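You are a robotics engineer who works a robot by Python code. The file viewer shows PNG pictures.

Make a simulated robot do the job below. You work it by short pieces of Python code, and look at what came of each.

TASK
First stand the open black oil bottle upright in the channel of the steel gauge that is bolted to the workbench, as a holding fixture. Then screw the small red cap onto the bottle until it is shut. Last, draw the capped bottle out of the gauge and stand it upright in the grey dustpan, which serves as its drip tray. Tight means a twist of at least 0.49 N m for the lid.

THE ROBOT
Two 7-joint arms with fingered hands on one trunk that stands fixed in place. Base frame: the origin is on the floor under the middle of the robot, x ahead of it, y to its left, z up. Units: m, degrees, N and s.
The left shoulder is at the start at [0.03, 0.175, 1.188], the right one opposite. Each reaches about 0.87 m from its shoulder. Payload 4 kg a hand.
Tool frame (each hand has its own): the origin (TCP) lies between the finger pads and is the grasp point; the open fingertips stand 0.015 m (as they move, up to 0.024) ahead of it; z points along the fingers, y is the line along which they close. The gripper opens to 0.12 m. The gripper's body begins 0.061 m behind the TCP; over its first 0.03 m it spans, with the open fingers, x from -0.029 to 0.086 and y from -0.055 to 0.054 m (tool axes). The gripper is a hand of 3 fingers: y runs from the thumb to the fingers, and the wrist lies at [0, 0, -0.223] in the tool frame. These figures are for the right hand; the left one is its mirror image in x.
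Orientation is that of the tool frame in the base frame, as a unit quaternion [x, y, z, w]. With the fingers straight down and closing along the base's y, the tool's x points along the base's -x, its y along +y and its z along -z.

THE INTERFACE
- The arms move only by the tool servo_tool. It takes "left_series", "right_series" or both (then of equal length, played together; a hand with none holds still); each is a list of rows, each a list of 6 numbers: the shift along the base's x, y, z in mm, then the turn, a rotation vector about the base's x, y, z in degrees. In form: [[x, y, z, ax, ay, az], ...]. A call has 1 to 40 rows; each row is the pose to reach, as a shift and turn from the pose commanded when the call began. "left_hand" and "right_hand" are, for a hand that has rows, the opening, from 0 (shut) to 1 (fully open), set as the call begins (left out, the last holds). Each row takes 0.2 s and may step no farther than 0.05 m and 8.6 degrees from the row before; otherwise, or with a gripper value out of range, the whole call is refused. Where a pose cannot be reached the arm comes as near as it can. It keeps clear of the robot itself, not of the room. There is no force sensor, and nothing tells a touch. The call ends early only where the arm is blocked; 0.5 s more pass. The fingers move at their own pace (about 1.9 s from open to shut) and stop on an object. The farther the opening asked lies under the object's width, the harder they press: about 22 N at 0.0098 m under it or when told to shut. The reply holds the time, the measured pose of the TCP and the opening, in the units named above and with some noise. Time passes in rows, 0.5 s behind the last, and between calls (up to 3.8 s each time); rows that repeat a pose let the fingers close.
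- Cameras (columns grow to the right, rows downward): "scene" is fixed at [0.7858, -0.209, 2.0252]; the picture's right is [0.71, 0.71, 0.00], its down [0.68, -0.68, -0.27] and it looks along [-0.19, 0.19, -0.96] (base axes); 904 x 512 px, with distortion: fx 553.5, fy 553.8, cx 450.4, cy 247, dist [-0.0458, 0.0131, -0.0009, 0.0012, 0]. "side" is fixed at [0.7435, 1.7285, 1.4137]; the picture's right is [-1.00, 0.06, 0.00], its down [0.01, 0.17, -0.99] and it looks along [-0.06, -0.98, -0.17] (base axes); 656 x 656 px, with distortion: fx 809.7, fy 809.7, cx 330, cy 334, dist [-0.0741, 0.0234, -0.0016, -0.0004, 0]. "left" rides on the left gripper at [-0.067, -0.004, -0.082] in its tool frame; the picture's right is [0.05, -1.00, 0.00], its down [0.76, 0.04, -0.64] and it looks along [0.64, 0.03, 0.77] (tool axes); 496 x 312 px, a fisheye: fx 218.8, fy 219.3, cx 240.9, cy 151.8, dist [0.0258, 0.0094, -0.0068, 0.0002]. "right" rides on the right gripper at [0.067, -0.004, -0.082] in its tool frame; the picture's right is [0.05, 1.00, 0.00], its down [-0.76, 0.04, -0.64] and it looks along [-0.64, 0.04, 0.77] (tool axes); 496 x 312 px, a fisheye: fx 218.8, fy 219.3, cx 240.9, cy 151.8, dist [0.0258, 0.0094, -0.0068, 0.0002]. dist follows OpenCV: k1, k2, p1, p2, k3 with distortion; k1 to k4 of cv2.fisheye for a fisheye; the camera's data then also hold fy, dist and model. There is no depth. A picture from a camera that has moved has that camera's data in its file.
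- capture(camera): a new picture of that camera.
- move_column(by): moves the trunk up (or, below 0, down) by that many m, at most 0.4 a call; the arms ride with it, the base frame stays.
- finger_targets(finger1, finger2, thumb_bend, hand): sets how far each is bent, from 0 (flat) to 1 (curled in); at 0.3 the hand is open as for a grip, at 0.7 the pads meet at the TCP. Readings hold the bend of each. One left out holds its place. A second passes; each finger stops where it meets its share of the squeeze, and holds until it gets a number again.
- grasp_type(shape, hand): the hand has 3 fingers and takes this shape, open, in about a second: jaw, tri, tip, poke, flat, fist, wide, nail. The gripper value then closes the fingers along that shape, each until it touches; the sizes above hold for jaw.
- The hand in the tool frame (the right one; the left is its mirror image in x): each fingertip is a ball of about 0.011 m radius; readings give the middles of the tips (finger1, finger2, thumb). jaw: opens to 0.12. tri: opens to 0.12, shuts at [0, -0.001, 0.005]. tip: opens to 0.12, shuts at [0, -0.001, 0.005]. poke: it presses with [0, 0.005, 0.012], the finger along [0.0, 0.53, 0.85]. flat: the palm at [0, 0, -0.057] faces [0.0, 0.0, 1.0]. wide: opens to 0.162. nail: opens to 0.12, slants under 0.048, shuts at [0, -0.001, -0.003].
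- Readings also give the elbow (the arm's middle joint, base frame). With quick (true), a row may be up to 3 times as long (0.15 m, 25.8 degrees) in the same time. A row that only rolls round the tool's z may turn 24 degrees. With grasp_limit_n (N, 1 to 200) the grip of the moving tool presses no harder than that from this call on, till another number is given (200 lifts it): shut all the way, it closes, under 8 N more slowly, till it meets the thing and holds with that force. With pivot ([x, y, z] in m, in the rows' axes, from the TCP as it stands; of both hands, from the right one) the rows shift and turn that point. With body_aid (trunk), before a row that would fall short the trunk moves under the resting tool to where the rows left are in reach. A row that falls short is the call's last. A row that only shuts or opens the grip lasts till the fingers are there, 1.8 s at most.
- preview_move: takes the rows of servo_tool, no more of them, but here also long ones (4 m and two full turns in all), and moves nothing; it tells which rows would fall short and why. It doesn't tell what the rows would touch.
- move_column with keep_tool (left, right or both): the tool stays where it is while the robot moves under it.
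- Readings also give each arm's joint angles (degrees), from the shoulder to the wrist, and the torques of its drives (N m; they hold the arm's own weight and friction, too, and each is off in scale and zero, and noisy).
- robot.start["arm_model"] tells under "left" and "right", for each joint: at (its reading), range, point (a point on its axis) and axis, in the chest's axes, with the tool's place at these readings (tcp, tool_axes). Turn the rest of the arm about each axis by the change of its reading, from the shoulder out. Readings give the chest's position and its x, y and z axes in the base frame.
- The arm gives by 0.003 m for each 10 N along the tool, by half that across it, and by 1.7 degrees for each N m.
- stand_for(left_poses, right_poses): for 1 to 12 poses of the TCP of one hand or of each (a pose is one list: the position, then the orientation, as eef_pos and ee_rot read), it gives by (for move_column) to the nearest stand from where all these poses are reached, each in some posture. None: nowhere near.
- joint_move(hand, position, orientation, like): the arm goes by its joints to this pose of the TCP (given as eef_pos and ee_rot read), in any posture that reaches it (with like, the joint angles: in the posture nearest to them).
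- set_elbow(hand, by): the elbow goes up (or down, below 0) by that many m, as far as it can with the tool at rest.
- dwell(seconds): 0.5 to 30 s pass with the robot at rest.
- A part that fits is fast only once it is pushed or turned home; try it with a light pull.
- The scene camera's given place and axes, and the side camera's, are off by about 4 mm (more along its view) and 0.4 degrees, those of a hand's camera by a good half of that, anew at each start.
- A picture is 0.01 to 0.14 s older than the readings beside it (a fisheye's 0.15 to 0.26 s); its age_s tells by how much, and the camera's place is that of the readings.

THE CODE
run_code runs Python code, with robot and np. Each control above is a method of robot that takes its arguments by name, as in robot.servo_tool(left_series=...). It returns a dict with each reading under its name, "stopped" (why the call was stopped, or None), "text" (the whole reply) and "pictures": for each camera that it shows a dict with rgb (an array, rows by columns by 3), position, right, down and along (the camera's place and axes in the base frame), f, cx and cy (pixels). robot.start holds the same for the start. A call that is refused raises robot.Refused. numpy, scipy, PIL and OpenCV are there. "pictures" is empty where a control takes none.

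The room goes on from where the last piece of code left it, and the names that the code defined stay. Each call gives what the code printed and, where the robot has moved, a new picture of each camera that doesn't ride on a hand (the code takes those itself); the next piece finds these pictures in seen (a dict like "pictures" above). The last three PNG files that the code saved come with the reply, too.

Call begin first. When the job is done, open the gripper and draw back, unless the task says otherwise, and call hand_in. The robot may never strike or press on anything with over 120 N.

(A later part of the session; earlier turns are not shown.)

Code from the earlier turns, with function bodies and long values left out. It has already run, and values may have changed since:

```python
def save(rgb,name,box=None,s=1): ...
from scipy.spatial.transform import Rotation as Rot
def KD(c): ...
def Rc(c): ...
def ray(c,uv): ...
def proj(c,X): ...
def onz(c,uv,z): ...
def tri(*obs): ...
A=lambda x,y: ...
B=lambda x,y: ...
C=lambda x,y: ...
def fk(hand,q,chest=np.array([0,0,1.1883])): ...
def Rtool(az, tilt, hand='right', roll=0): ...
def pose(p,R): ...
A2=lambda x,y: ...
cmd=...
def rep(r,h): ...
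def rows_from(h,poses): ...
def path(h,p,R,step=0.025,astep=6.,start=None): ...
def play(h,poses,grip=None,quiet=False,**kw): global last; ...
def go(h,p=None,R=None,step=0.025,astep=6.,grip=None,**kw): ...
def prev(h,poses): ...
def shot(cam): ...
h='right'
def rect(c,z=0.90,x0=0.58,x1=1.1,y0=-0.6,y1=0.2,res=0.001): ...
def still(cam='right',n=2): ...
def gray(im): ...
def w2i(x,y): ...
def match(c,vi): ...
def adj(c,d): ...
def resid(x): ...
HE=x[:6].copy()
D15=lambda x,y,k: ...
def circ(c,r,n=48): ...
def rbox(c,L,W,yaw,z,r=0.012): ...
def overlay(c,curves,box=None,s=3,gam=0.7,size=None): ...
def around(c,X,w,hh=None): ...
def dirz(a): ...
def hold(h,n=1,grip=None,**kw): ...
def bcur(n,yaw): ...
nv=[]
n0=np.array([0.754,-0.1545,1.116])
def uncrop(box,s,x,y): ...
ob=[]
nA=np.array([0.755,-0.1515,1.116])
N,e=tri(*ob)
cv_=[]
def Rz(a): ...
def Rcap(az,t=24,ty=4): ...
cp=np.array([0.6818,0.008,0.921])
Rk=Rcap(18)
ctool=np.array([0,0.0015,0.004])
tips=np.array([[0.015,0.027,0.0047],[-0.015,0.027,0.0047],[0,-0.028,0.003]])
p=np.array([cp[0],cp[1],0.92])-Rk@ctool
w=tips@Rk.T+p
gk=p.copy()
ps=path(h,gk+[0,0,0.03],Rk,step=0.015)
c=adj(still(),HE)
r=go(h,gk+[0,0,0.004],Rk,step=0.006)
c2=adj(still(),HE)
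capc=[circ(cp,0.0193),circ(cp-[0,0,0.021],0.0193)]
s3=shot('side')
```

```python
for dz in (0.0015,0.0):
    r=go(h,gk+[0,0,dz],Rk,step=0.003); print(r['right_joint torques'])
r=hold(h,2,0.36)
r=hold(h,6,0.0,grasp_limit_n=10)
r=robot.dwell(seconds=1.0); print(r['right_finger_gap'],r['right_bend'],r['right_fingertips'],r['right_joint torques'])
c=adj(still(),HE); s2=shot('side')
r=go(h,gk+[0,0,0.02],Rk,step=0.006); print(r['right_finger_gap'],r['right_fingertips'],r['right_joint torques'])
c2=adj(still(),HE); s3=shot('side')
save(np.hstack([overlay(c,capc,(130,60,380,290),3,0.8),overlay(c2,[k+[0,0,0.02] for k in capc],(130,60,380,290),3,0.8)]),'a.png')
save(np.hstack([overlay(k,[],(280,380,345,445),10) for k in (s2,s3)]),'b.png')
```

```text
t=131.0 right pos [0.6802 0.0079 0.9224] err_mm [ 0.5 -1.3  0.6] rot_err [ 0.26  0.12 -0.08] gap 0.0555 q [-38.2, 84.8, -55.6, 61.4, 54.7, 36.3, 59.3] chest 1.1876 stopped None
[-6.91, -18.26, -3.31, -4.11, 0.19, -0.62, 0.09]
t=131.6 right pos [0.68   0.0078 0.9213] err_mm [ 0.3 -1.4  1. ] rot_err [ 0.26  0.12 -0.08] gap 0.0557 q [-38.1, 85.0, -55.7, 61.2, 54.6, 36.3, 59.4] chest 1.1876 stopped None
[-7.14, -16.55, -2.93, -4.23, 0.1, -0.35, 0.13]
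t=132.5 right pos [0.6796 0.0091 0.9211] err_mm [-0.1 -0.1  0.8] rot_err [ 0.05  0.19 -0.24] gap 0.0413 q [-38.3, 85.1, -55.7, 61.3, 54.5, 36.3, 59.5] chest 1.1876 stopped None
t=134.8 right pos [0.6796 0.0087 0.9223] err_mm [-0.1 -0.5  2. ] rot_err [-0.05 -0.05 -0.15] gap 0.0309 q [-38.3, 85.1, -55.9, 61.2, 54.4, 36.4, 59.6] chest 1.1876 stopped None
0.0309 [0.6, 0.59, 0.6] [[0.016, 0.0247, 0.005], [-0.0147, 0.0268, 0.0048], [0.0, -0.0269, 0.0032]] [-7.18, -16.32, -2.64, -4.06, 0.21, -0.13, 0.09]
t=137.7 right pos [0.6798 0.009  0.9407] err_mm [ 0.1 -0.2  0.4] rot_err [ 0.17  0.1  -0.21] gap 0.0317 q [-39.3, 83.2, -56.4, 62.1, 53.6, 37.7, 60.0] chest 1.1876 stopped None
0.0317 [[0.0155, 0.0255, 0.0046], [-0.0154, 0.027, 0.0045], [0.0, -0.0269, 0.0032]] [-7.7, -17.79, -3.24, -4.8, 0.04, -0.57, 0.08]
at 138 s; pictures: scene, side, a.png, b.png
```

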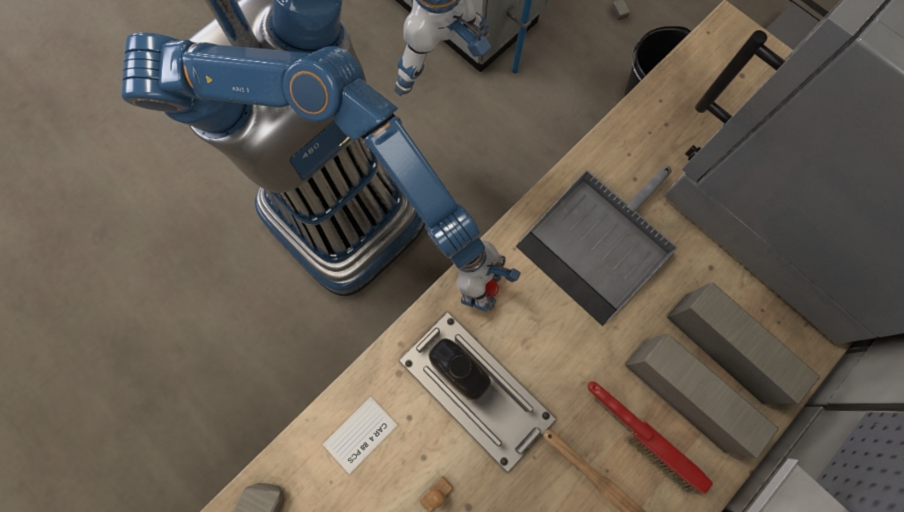

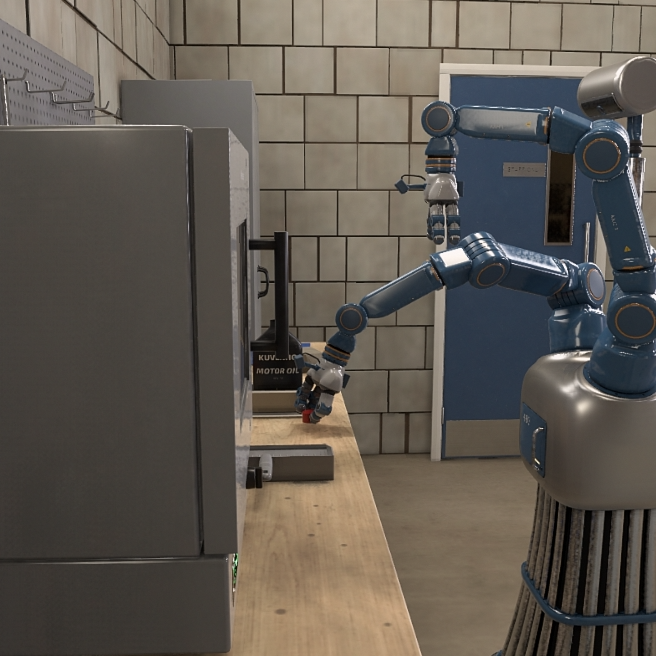

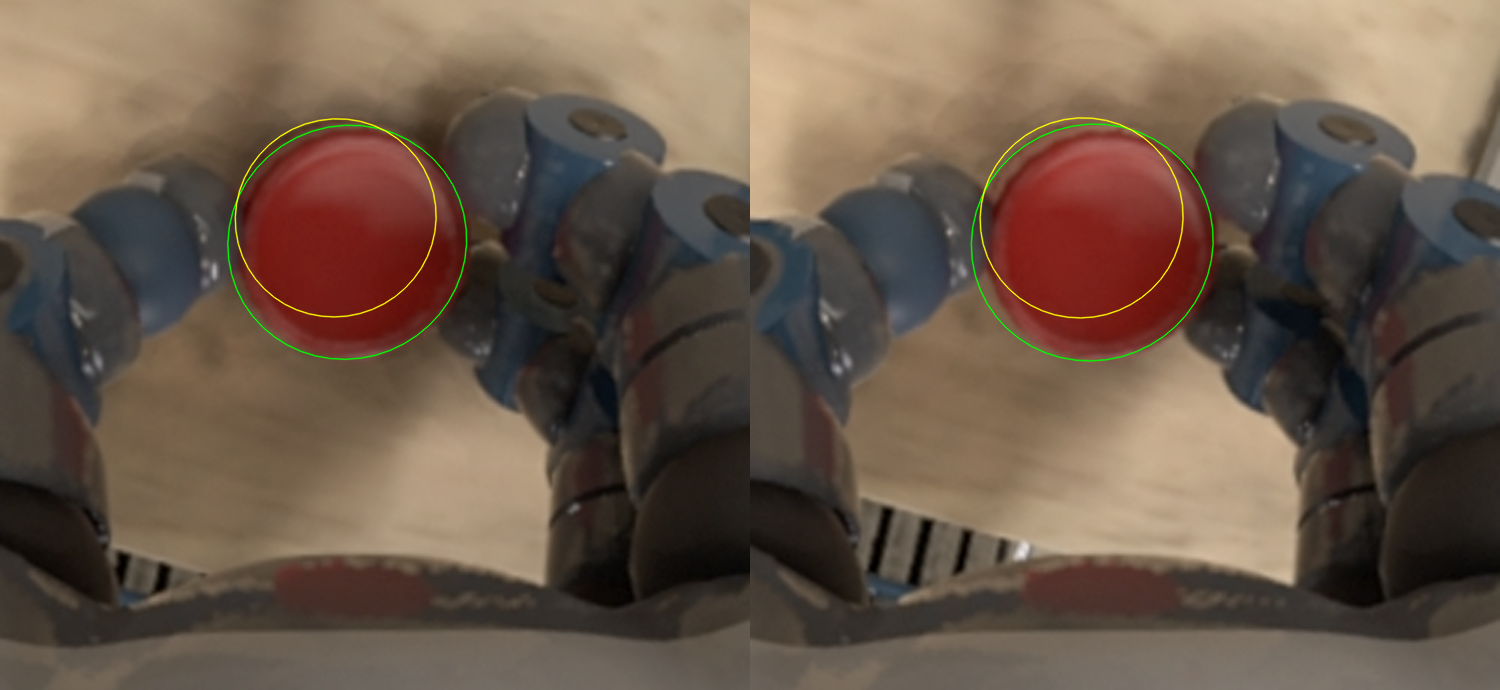

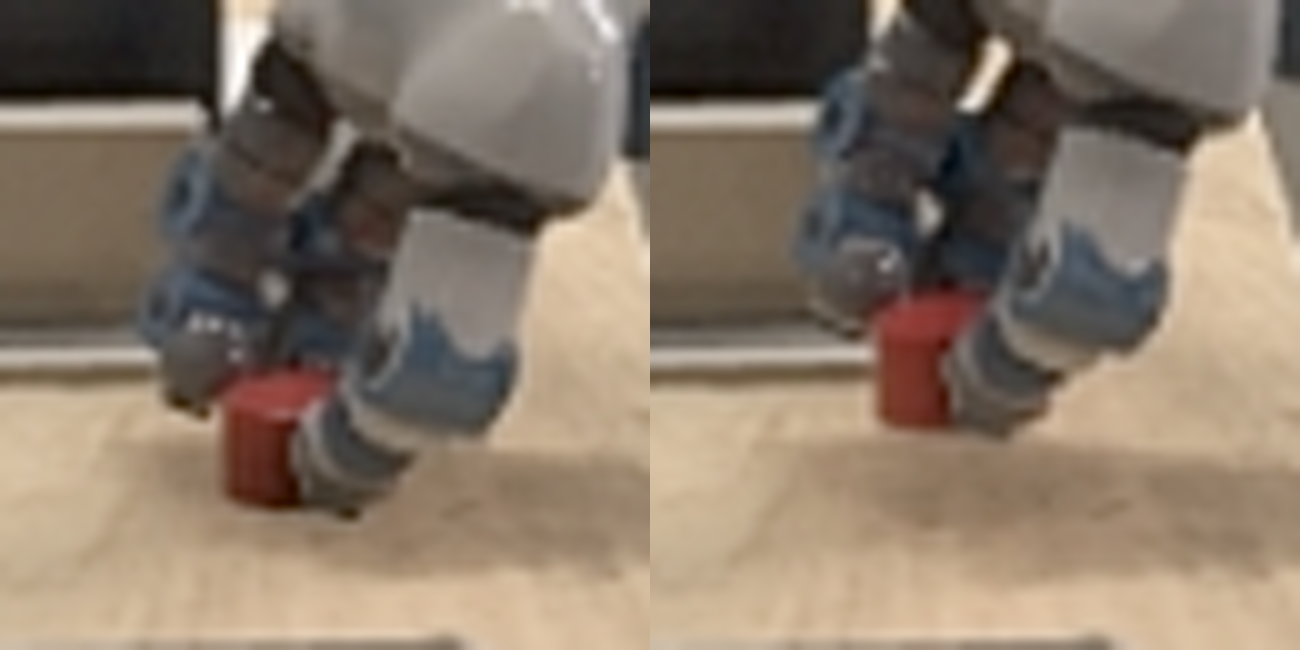

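```python
go(h,[0.665,-0.02,1.0],Rcap(10),step=0.015)
go(h,[0.65,-0.08,1.02],Rcap(0),step=0.015)
r=robot.move_column(by=0.13)
for k in cmd: cmd[k][0]=cmd[k][0]+[0,0,0.13]
rep(r,'right');rep(r,'left')
# left observer pose: camera on the underside
def Robs(az,t=60): return Rtool(az,t,'left',180)
def left_for_cam(campos,R): return np.array(campos)-R@np.array([-0.067,-0.004,-0.082])
RL=Robs(-55); pL=left_for_cam([0.60,0.065,1.12],RL); print(pL,RL@np.array([0.64,0.03,0.77]))
print(robot.stand_for(left_poses=[pose(pL,RL)]))
print(r['text'])
```

```text
t=139.8 right pos [ 0.6663 -0.0195  0.9996] err_mm [ 1.3  0.5 -0.4] rot_err [-0.14 -0.02  0.04] gap 0.0316 q [-45.0, 77.8, -62.9, 70.3, 54.1, 40.9, 64.6] chest 1.1893 stopped None
t=141.4 right pos [ 0.6485 -0.0807  1.0205] err_mm [-1.5 -0.7  0.5] rot_err [ 0.11 -0.03  0.11] gap 0.0316 q [-46.0, 73.4, -66.3, 78.6, 53.5, 39.9, 67.8] chest 1.1893 stopped None
t=143.6 right pos [ 0.6501 -0.0801  1.1489] err_mm [ 0.1 -0.1 -1.1] rot_err [ 0.11 -0.03  0.11] gap 0.0316 q [-46.4, 74.0, -67.4, 78.5, 54.8, 40.7, 67.3] chest 1.3177 stopped None
t=143.6 left pos [0.4286 0.1282 1.4621] err_mm [ 0.3 -1.3 -0.1] rot_err [0.   0.11 0.  ] gap 0.12 q [-24.9, 15.5, -2.6, 77.9, -17.8, 94.3, 112.3] chest 1.3177 stopped None
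[ 0.6567 -0.0229  1.137 ] [ 0.5415 -0.8256  0.1693]
{'stopped': None, 'text': 'by: 0.0', 'by': 0.0, 'pictures': {}}
clock: 143.6
left_eef_pos: [0.4286, 0.1282, 1.4621]
left_ee_rot: [0.0, 1.0, 0.0, -0.001]
left_finger_gap: 0.12
left_shape: jaw
left_bend: [0.3, 0.3, 0.3]
left_fingertips: [[-0.0148, 0.0705, 0.0043], [0.0155, 0.0715, 0.005], [0.0009, -0.0721, 0.003]]
left_joint angles: [-24.9, 15.5, -2.6, 77.9, -17.8, 94.3, 112.3]
left_joint torques: [-4.07, -7.67, 2.69, -5.83, 0.13, 0.1, -0.07]
left_elbow: [0.1422, 0.2341, 1.6272]
right_eef_pos: [0.6501, -0.0801, 1.1489]
right_ee_rot: [0.977, 0.008, 0.208, 0.033]
right_finger_gap: 0.0316
right_shape: jaw
right_bend: [0.6, 0.59, 0.59]
right_fingertips: [[0.0155, 0.0255, 0.0046], [-0.0153, 0.0267, 0.0043], [0.0, -0.0269, 0.0032]]
right_joint angles: [-46.4, 74.0, -67.4, 78.5, 54.8, 40.7, 67.3]
right_joint torques: [-7.4, -15.99, -4.75, -4.54, 0.03, -0.45, 0.12]
right_elbow: [0.2776, -0.0034, 1.4632]
trunk travel left (down, up): [-0.38, 0.16]
chest position: [0.0017, -0.001, 1.3177]
chest axes: [[1.0, 0.0, -0.0008], [0.0, 1.0, 0.0], [0.0008, 0.0, 1.0]]
at 144 s; pictures: scene, side
```

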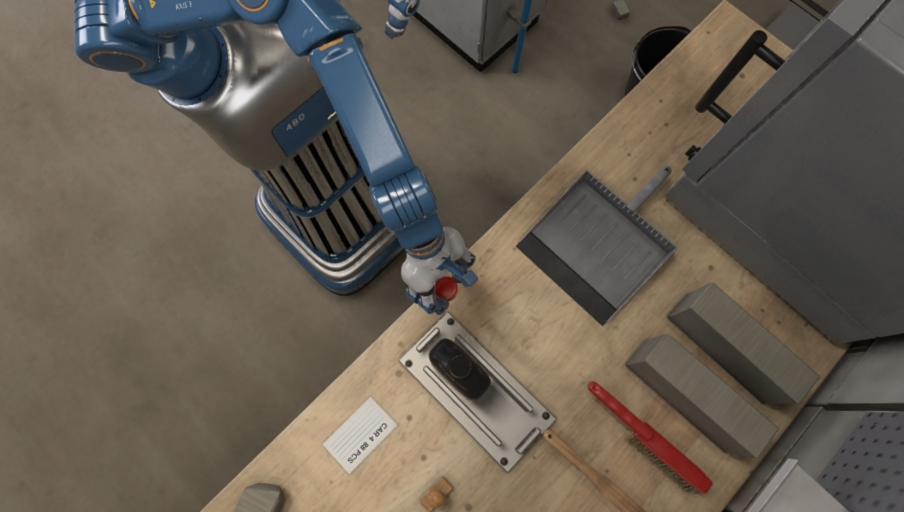

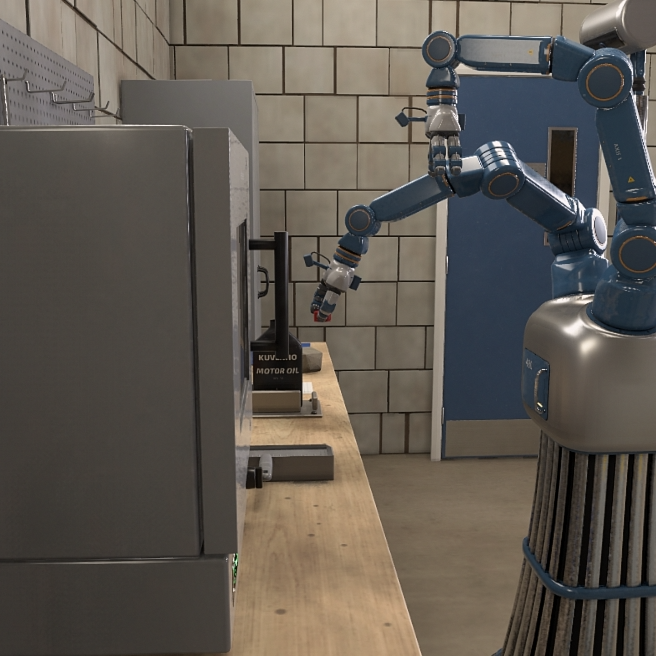

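```python
r=robot.set_elbow(hand='right',by=0.06); rep(r,'right'); print(r['right_elbow'])
r=go(h,[0.725,-0.154,1.175],Rcap(0),step=0.015); print(r['right_elbow'])
L='left'
go(L,[0.43,0.26,1.42],cmd[L][1],step=0.03)
R0=cmd[L][1].copy()
for a in (-80,-160,-235):
    r=go(L,R=Rz(a)@R0,astep=8)
pL=left_for_cam([0.585,0.09,1.125],RL)
ps=path(L,[0.56,0.14,1.22],RL); ps2=path(L,pL,RL,start=ps[-1])
print(prev(L,ps+ps2))
```

```text
t=145.1 right pos [ 0.6499 -0.0798  1.1506] err_mm [-0.1  0.2  0.6] rot_err [ 0.11 -0.01  0.11] gap 0.0317 q [-31.3, 57.5, -32.5, 78.6, -2.5, 29.9, 103.6] chest 1.3185 stopped None
[0.2912, -0.0998, 1.5116]
t=147.6 right pos [ 0.7256 -0.1532  1.1765] err_mm [0.6 0.8 1.5] rot_err [0.11 0.1  0.11] gap 0.0321 q [-16.2, 63.8, -27.8, 50.8, -0.4, 45.5, 93.1] chest 1.3185 stopped None
[0.3357, -0.1477, 1.4549]
t=149.3 left pos [0.4302 0.2597 1.4196] err_mm [ 0.2 -0.3 -0.4] rot_err [0. 0. 0.] gap 0.12 q [-12.5, 9.8, -9.5, 84.9, -18.4, 86.7, 94.4] chest 1.3185 stopped None
t=153.0 left pos [0.4301 0.2592 1.4207] err_mm [ 0.1 -0.8  0.7] rot_err [-0.09  0.07 -0.02] gap 0.12 q [-6.8, 9.7, -2.8, 84.9, -19.4, 87.1, 15.5] chest 1.3185 stopped None
t=156.0 left pos [0.4301 0.2589 1.4204] err_mm [ 0.1 -1.1  0.4] rot_err [0.05 0.36 0.28] gap 0.12 q [-1.3, 9.9, 3.9, 84.7, -20.6, 87.8, -63.4] chest 1.3185 stopped None
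t=159.0 left pos [0.4303 0.2595 1.4205] err_mm [ 0.3 -0.5  0.5] rot_err [-0.05  0.15 -0.03] gap 0.12 q [4.0, 9.8, 10.0, 84.9, -21.6, 87.9, -137.9] chest 1.3185 stopped None
every row is in reach
left fingertips at the last pose, as now bent (base frame): [[0.582, -0.036, 1.127], [0.59, -0.049, 1.153], [0.702, 0.041, 1.141]]
at 159 s; pictures: scene, side
```

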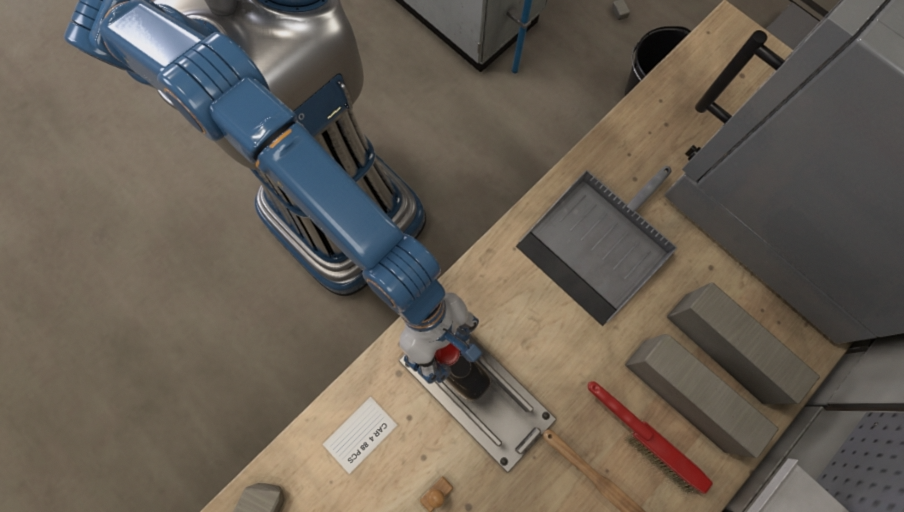

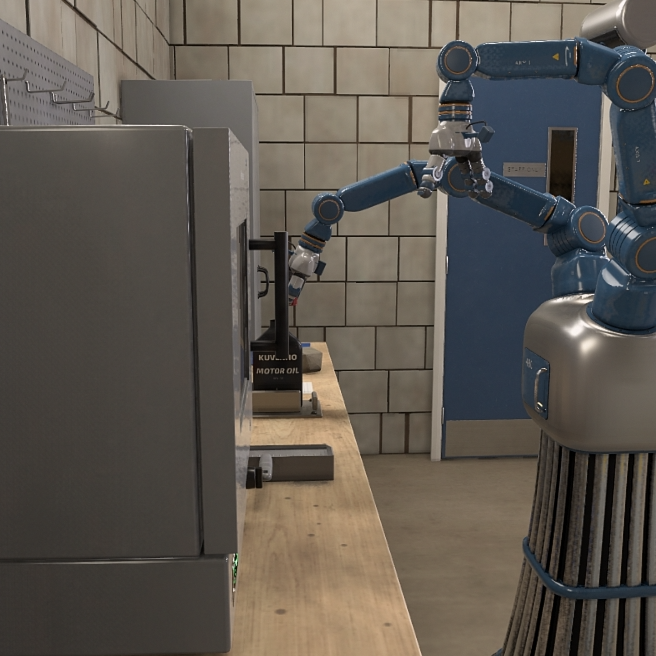

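```python
play(L,ps); r=play(L,ps2); print(r['left_elbow'],r['right_elbow'])
cl=still('left'); c=adj(still(),HE)
save(overlay(cl,[circ(N,0.017)],None,2.5),'a.png')
save(overlay(c,[circ(N,0.017)],None,2.5),'b.png')
```

```text
t=162.2 left pos [0.5593 0.1396 1.2196] err_mm [-0.7 -0.4 -0.4] rot_err [ 0.02  0.15 -0.2 ] gap 0.12 q [55.2, 45.9, 56.0, 107.5, 5.6, 18.4, -173.6] chest 1.319 stopped None
t=164.7 left pos [0.6414 0.0024 1.1425] err_mm [-0.3  0.3  0.5] rot_err [-0.07  0.08 -0.09] gap 0.12 q [30.3, 65.5, 45.6, 89.8, -18.1, 8.3, -150.6] chest 1.319 stopped None
[0.3162, 0.3442, 1.3794] [0.3353, -0.1488, 1.4545]
at 166 s; pictures: scene, side, a.png, b.png
```

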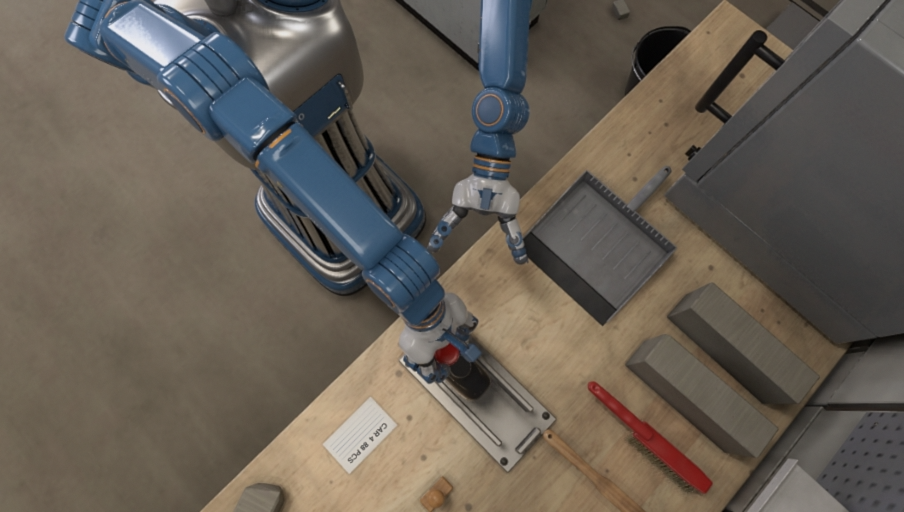

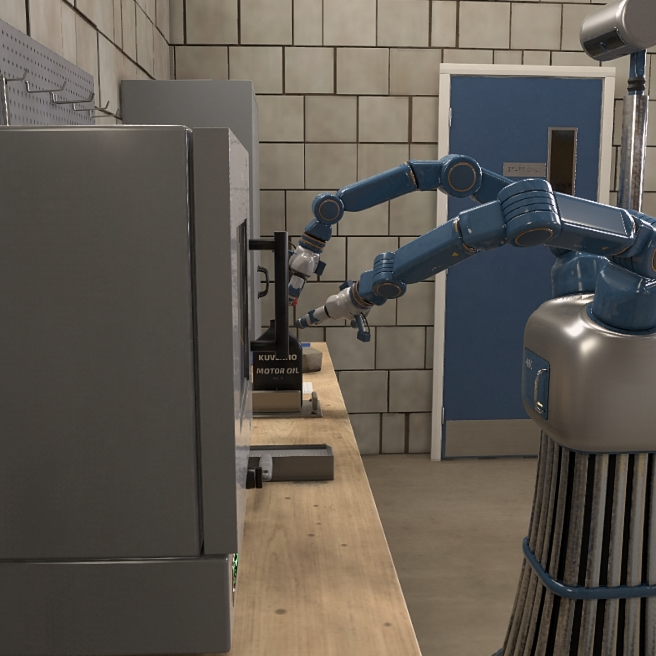

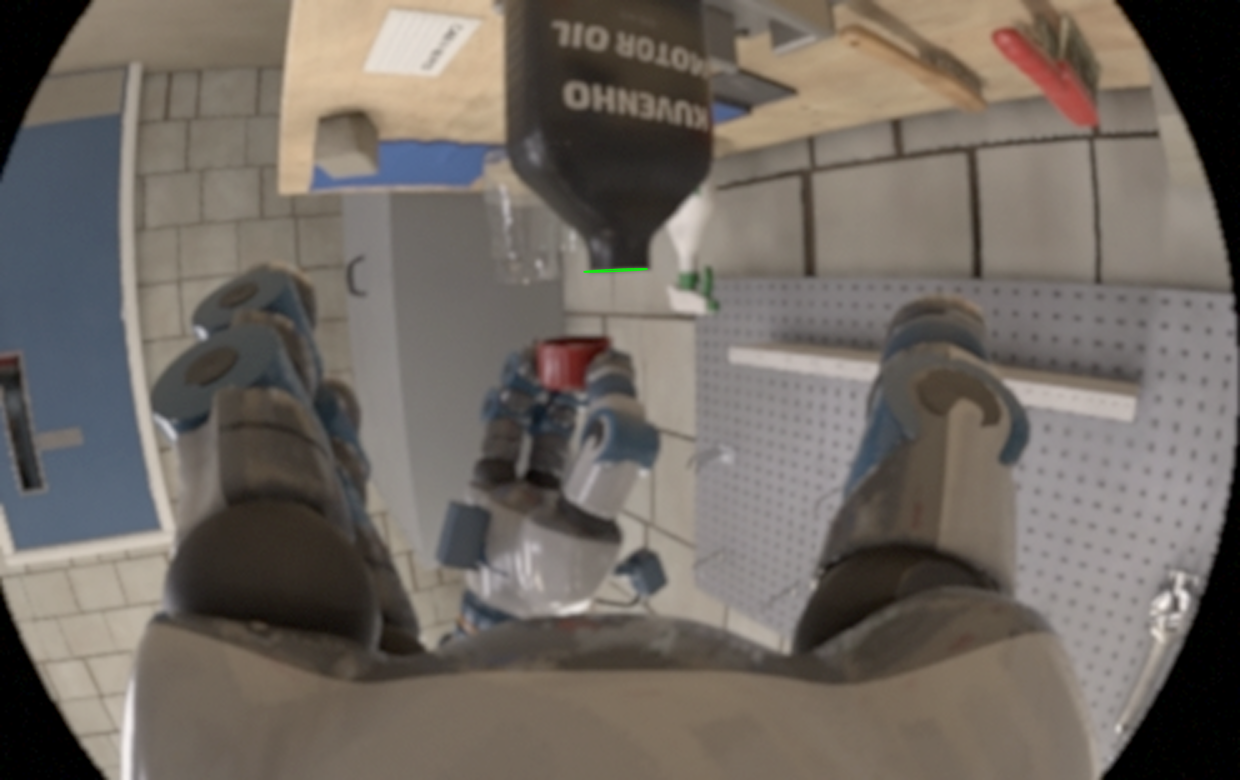

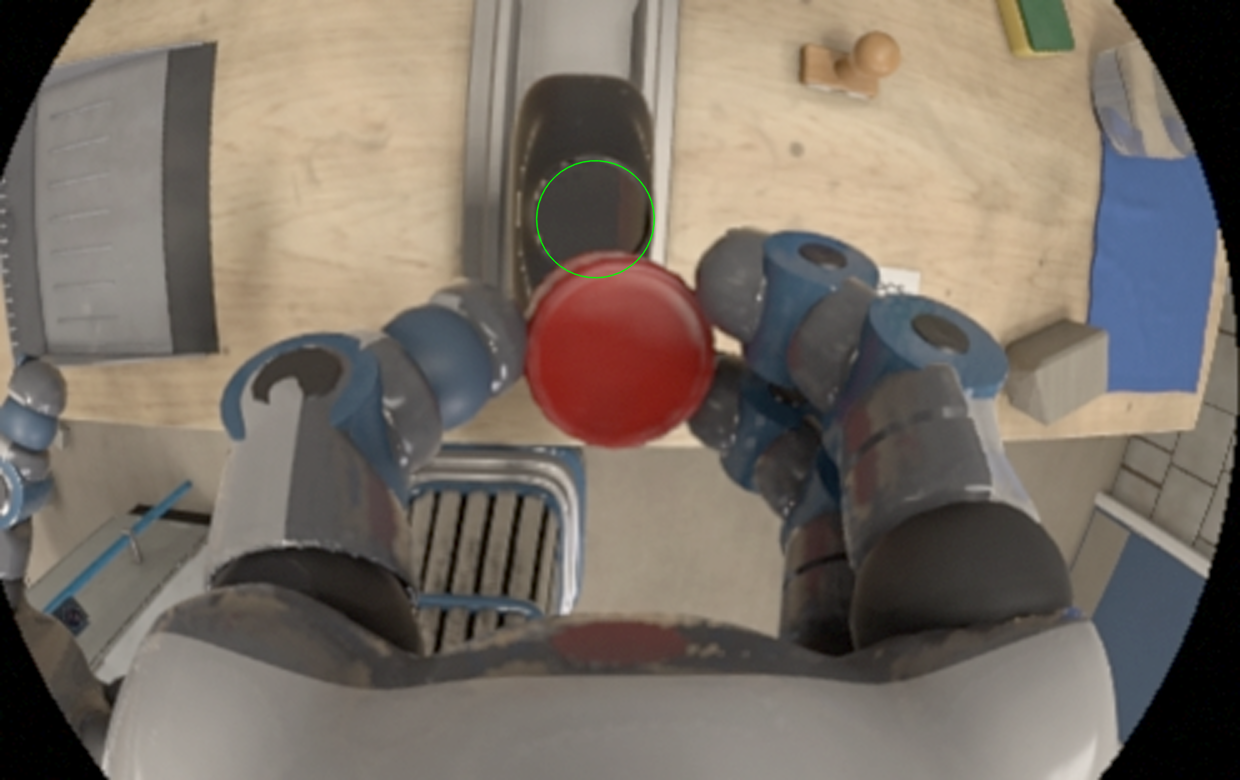

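```python
capB_t=Rk.T@(np.array([0.6818,0.008,0.900])-(gk+[0,0,0.001])); capA_t=Rk.T@np.array([0,0,1.])
print(capB_t,capA_t)
def toolpose(c):
    r=c['read']; return np.array(r['right_eef_pos']),Rot.from_quat(r['right_ee_rot']).as_matrix()
def capcurves(B,Ax,Rr=0.0193,H=0.021):
    Ax=Ax/np.linalg.norm(Ax); u=np.cross(Ax,[1,0,0]);u/=np.linalg.norm(u);v=np.cross(Ax,u);a=np.linspace(0,2*np.pi,60)
    ring=Rr*(np.outer(np.cos(a),u)+np.outer(np.sin(a),v)); return [B+ring,B+ring+H*Ax]
def upright(im): return im[::-1,::-1].copy()
lv=[]
go(h,[0.70,-0.115,1.165],Rcap(0))
for az in (-35,0,40,70):
    go(h,[0.70,-0.115,1.16],Rcap(az),astep=4); c=still('left'); lv.append(c)
def showlv(B,Ax,nm='a.png'):
    ims=[]
    for c in lv:
        p,R=c['cmd']; b=p+R@B
        ims.append(upright(overlay(c,capcurves(b,R@Ax),around(c,b+[0,0,.01],35,30),10,0.8)))
    save(np.vstack([np.hstack(ims[:2]),np.hstack(ims[2:])]),nm)
showlv(capB_t,capA_t)
```

```text
[-0.0072  0.0003  0.0202] [ 0.4057  0.0698 -0.9113]
t=166.8 right pos [ 0.7012 -0.1149  1.1666] err_mm [1.2 0.1 1.6] rot_err [-0.    0.1   0.08] gap 0.0312 q [-22.9, 61.4, -29.9, 62.1, -1.2, 39.2, 97.9] chest 1.319 stopped None
t=169.4 right pos [ 0.6996 -0.1141  1.1598] err_mm [-0.4  0.9 -0.2] rot_err [0.15 0.07 0.03] gap 0.0312 q [-27.6, 73.7, -44.4, 46.2, 3.0, 56.4, 135.4] chest 1.319 stopped None
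t=172.8 right pos [ 0.6996 -0.1159  1.1605] err_mm [-0.4 -0.9  0.5] rot_err [ 0.02  0.1  -0.03] gap 0.0311 q [-22.9, 62.0, -30.3, 62.1, -0.6, 38.8, 97.8] chest 1.319 stopped None
t=176.3 right pos [ 0.6999 -0.1162  1.1609] err_mm [-0.1 -1.2  0.9] rot_err [0.05 0.13 0.12] gap 0.0298 q [-5.1, 58.3, -5.2, 58.4, -4.6, 43.4, 51.3] chest 1.319 stopped None
t=179.0 right pos [ 0.6991 -0.1158  1.1601] err_mm [-0.9 -0.8  0.1] rot_err [-0.05  0.11 -0.24] gap 0.03 q [2.4, 66.5, 6.5, 39.6, -5.0, 62.5, 18.8] chest 1.3189 stopped None
at 180 s; pictures: scene, side, a.png
```

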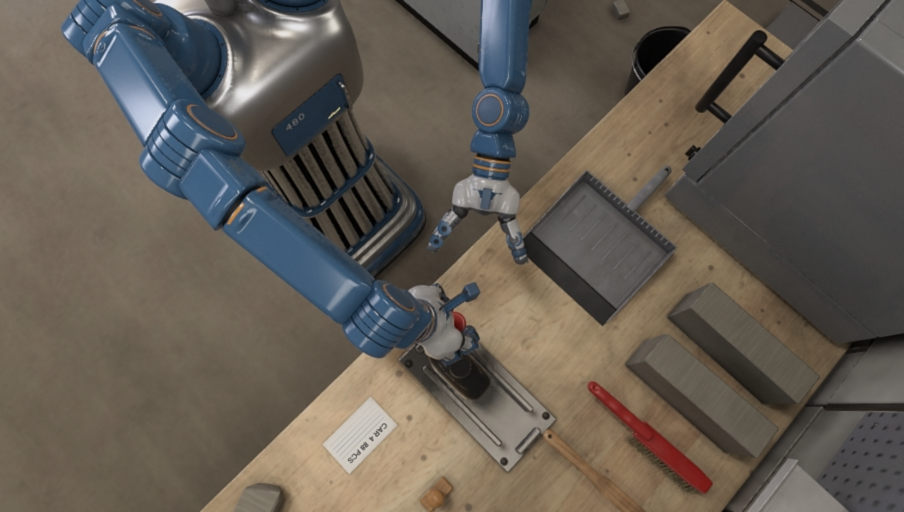

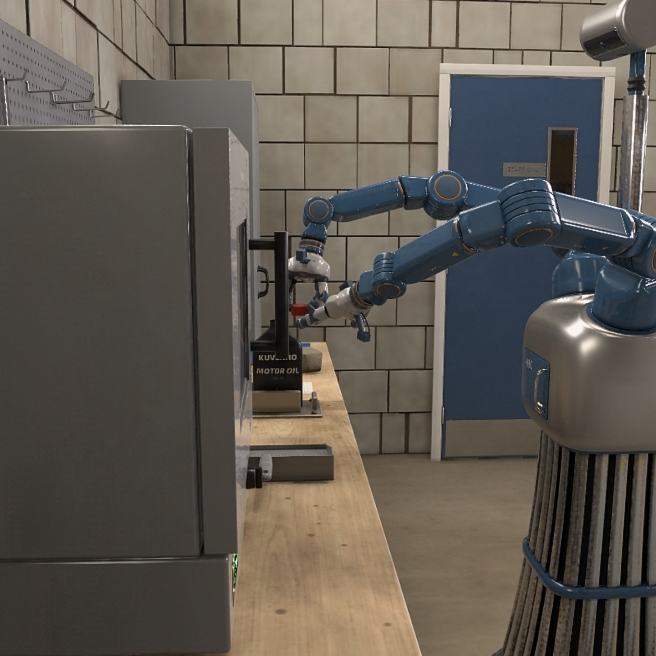

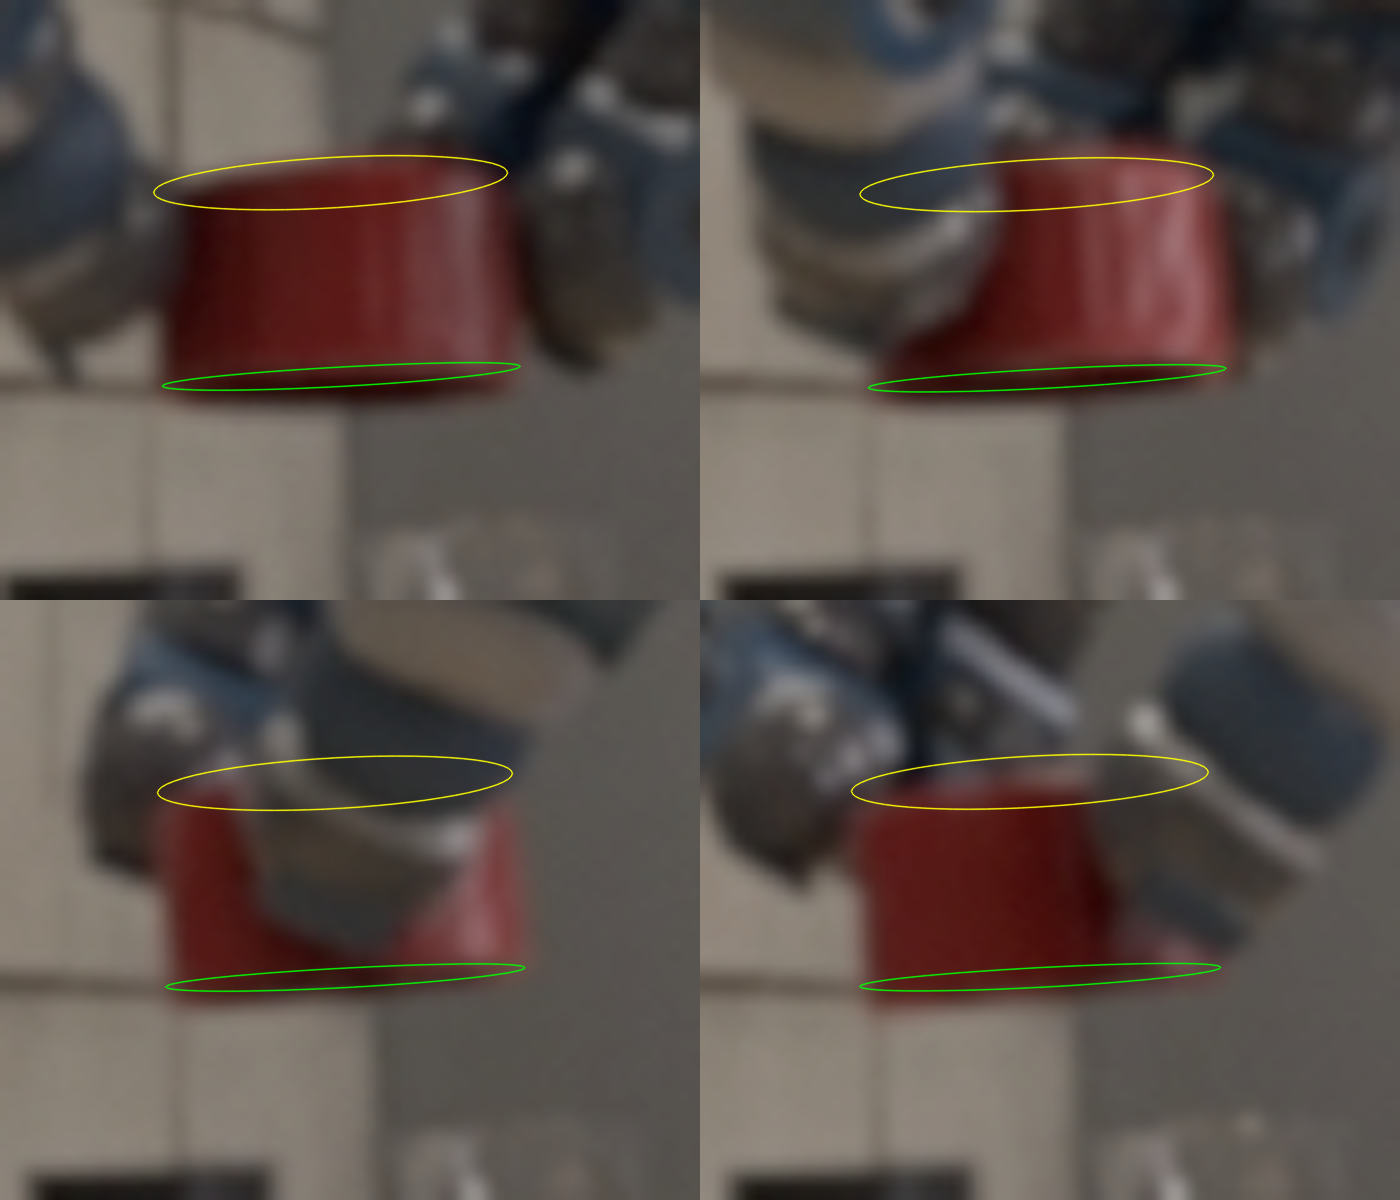

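```python
def wristd(p,R): return np.linalg.norm(p-0.223*R[:,2]-np.array([0.0296+0.0015,-0.176,1.319]))
capB_t=capB_t-0.0012*capA_t
def cap_pose(B,az): 
    R=Rcap(az); return np.array(B)-R@capB_t,R
for az in (40,33,20,10,0,-12,-18): print(az,wristd(*cap_pose(N-[0,0,0.015],az)))
go(h,[0.715,-0.135,1.17],Rcap(30))
go(h,*cap_pose(N+[0,0,0.03],30),step=0.01)
cA=adj(still(),HE)
go(h,*cap_pose(N+[0,0,0.008],30),step=0.006)
cl=still('left'); c=adj(still(),HE)
def showcap(cl,c,nm='a.png',extra=[]):
    p,R=cmd[h]; b=p+R@capB_t; cc=capcurves(b,R@capA_t)
    i1=upright(overlay(cl,cc+[circ(N,0.017)],around(cl,N+[0,0,0.005],40,40),9,0.7))
    i2=overlay(c,cc+[circ(N,0.017),rbox(N,0.113,0.052,0,1.057)],around(c,N,90,90),4,0.7)
    save(np.hstack([i1,i2]),nm)
showcap(cl,c)
p,R=cA['cmd']
save(overlay(cA,capcurves(p+R@capB_t,R@capA_t)+[circ(N,0.017),rbox(N,0.113,0.052,0,1.057)],around(cA,N,90,90),5,0.7),'b.png')
```

```text
40 0.642008139030942
33 0.6365492262941896
20 0.6302989346604077
10 0.629166278033399
0 0.6312983109543997
-12 0.6380196454328638
-18 0.6429640804382195
t=181.8 right pos [ 0.7153 -0.1353  1.1705] err_mm [ 0.3 -0.3  0.5] rot_err [-0.23 -0.01  0.07] gap 0.0289 q [-6.9, 59.3, -9.8, 55.0, -4.4, 43.8, 61.1] chest 1.319 stopped None
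t=183.5 right pos [ 0.7526 -0.1536  1.1709] err_mm [ 1.4 -0.1  0.8] rot_err [-0.26 -0.01  0.18] gap 0.0293 q [-2.8, 71.1, -8.4, 29.1, -3.3, 57.3, 57.9] chest 1.319 stopped None
t=185.5 right pos [ 0.7519 -0.154   1.1522] err_mm [ 0.7 -0.5  4.1] rot_err [-0.17 -0.22  0.07] gap 0.0298 q [-2.3, 71.5, -8.3, 31.7, -3.2, 53.9, 57.6] chest 1.319 stopped None
at 186 s; pictures: scene, side, a.png, b.png
```

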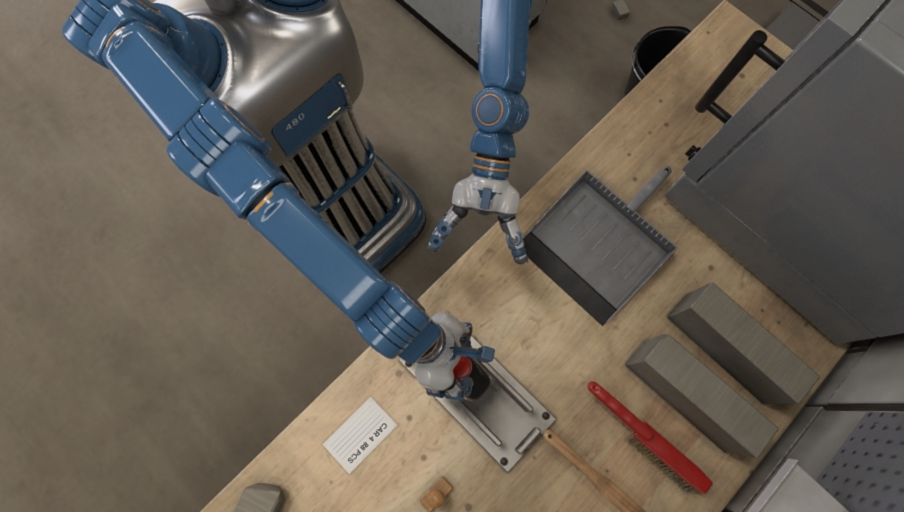

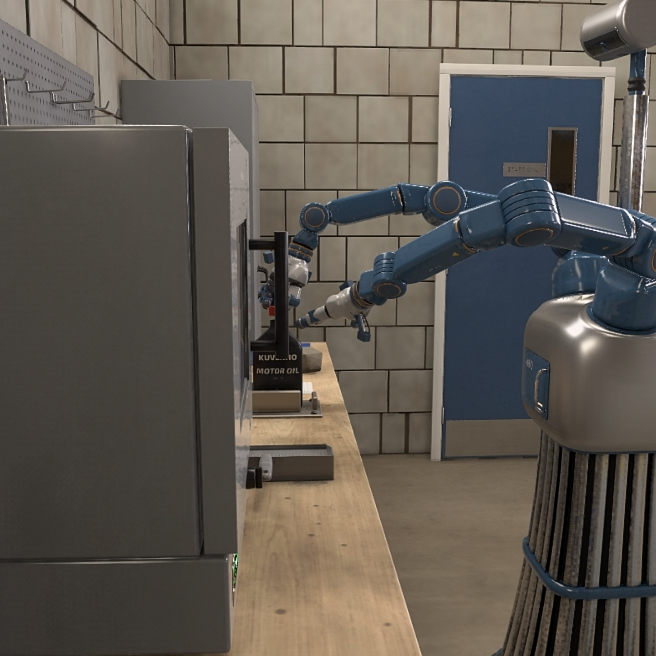

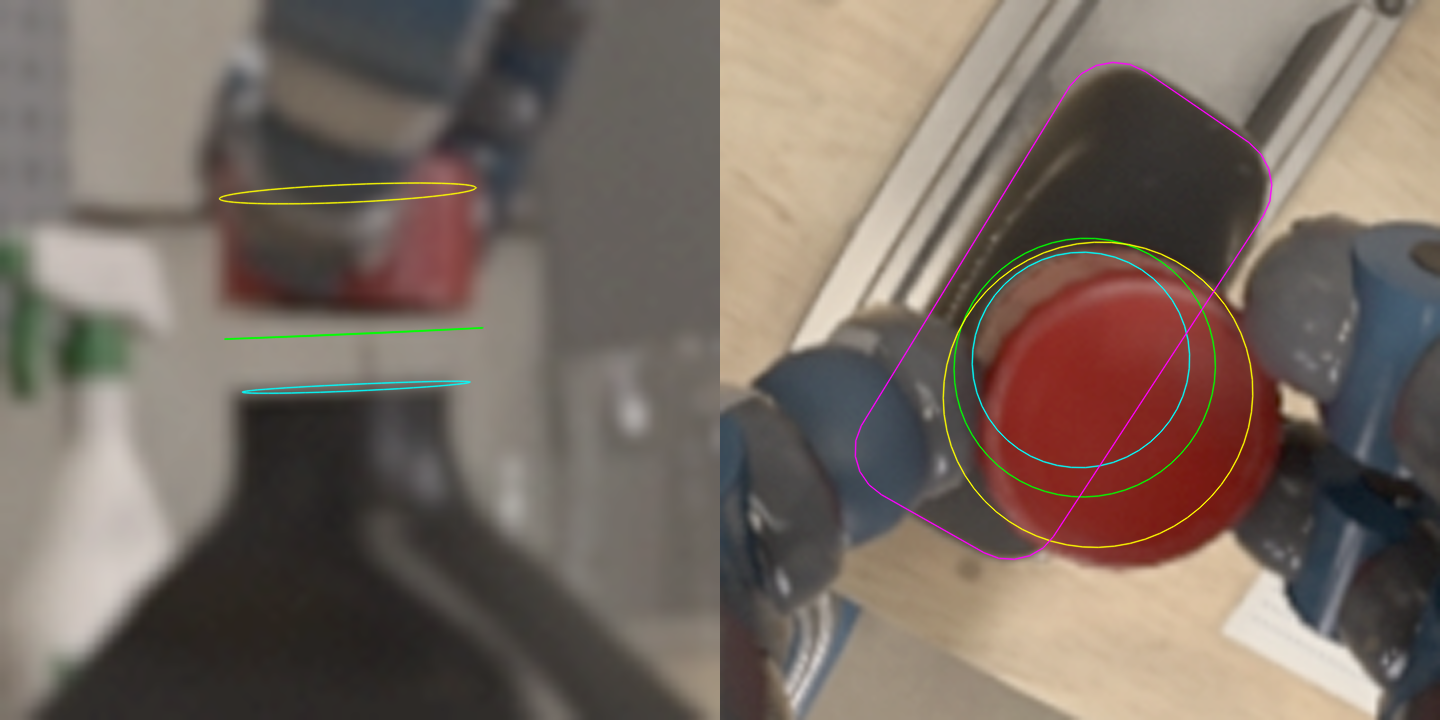

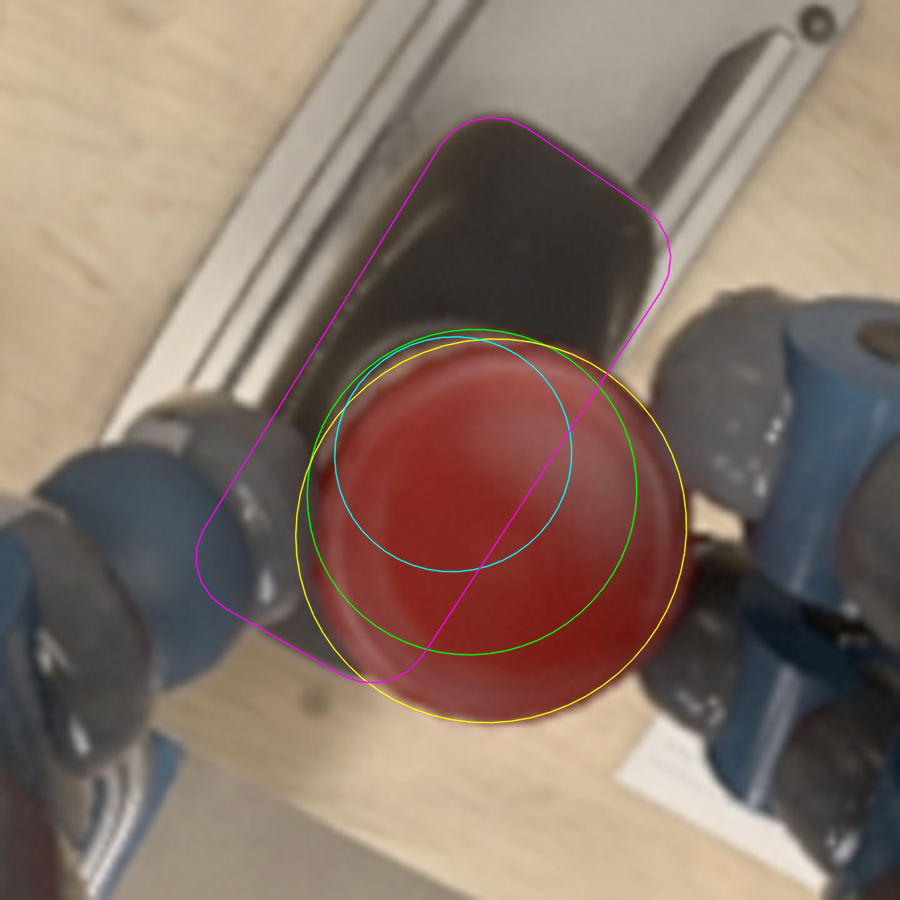

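```python
print(cA['read']['right_joint torques'],cA['read']['right_fingertips'],cA['read']['right_eef_pos'])
print(c['read']['right_joint torques'],c['read']['right_fingertips'],c['read']['right_eef_pos'])
r=robot.dwell(seconds=1.0); rep(r,h); print(r['right_joint torques'],r['right_fingertips'])
cl2=still('left'); c2=adj(still(),HE); showcap(cl2,c2)
s3=shot('side'); save(overlay(s3,[],(245,280,315,350),10),'b.png')
```

```text
[-8.12, -19.45, 1.09, -6.36, 0.18, -0.61, 0.11] [[0.0148, 0.0249, 0.0053], [-0.0153, 0.0273, 0.0044], [0.0, -0.0272, 0.0037]] [0.7526, -0.1537, 1.1709]
[-6.93, -16.89, 1.04, -5.05, 0.13, -0.04, 0.05] [[0.0166, 0.0246, 0.0034], [-0.0153, 0.0273, 0.0044], [0.0, -0.0255, 0.0031]] [0.752, -0.154, 1.152]
t=187.5 right pos [ 0.752 -0.154  1.152] err_mm [ 0.8 -0.5  3.9] rot_err [-0.17 -0.22  0.07] gap 0.0304 q [-2.3, 71.5, -8.3, 31.7, -3.2, 53.9, 57.6] chest 1.319 stopped None
[-7.44, -16.81, 1.1, -5.16, 0.03, -0.05, 0.02] [[0.0166, 0.0246, 0.0034], [-0.0153, 0.0273, 0.0044], [0.0, -0.0255, 0.0031]]
at 188 s; pictures: scene, side, a.png, b.png
```

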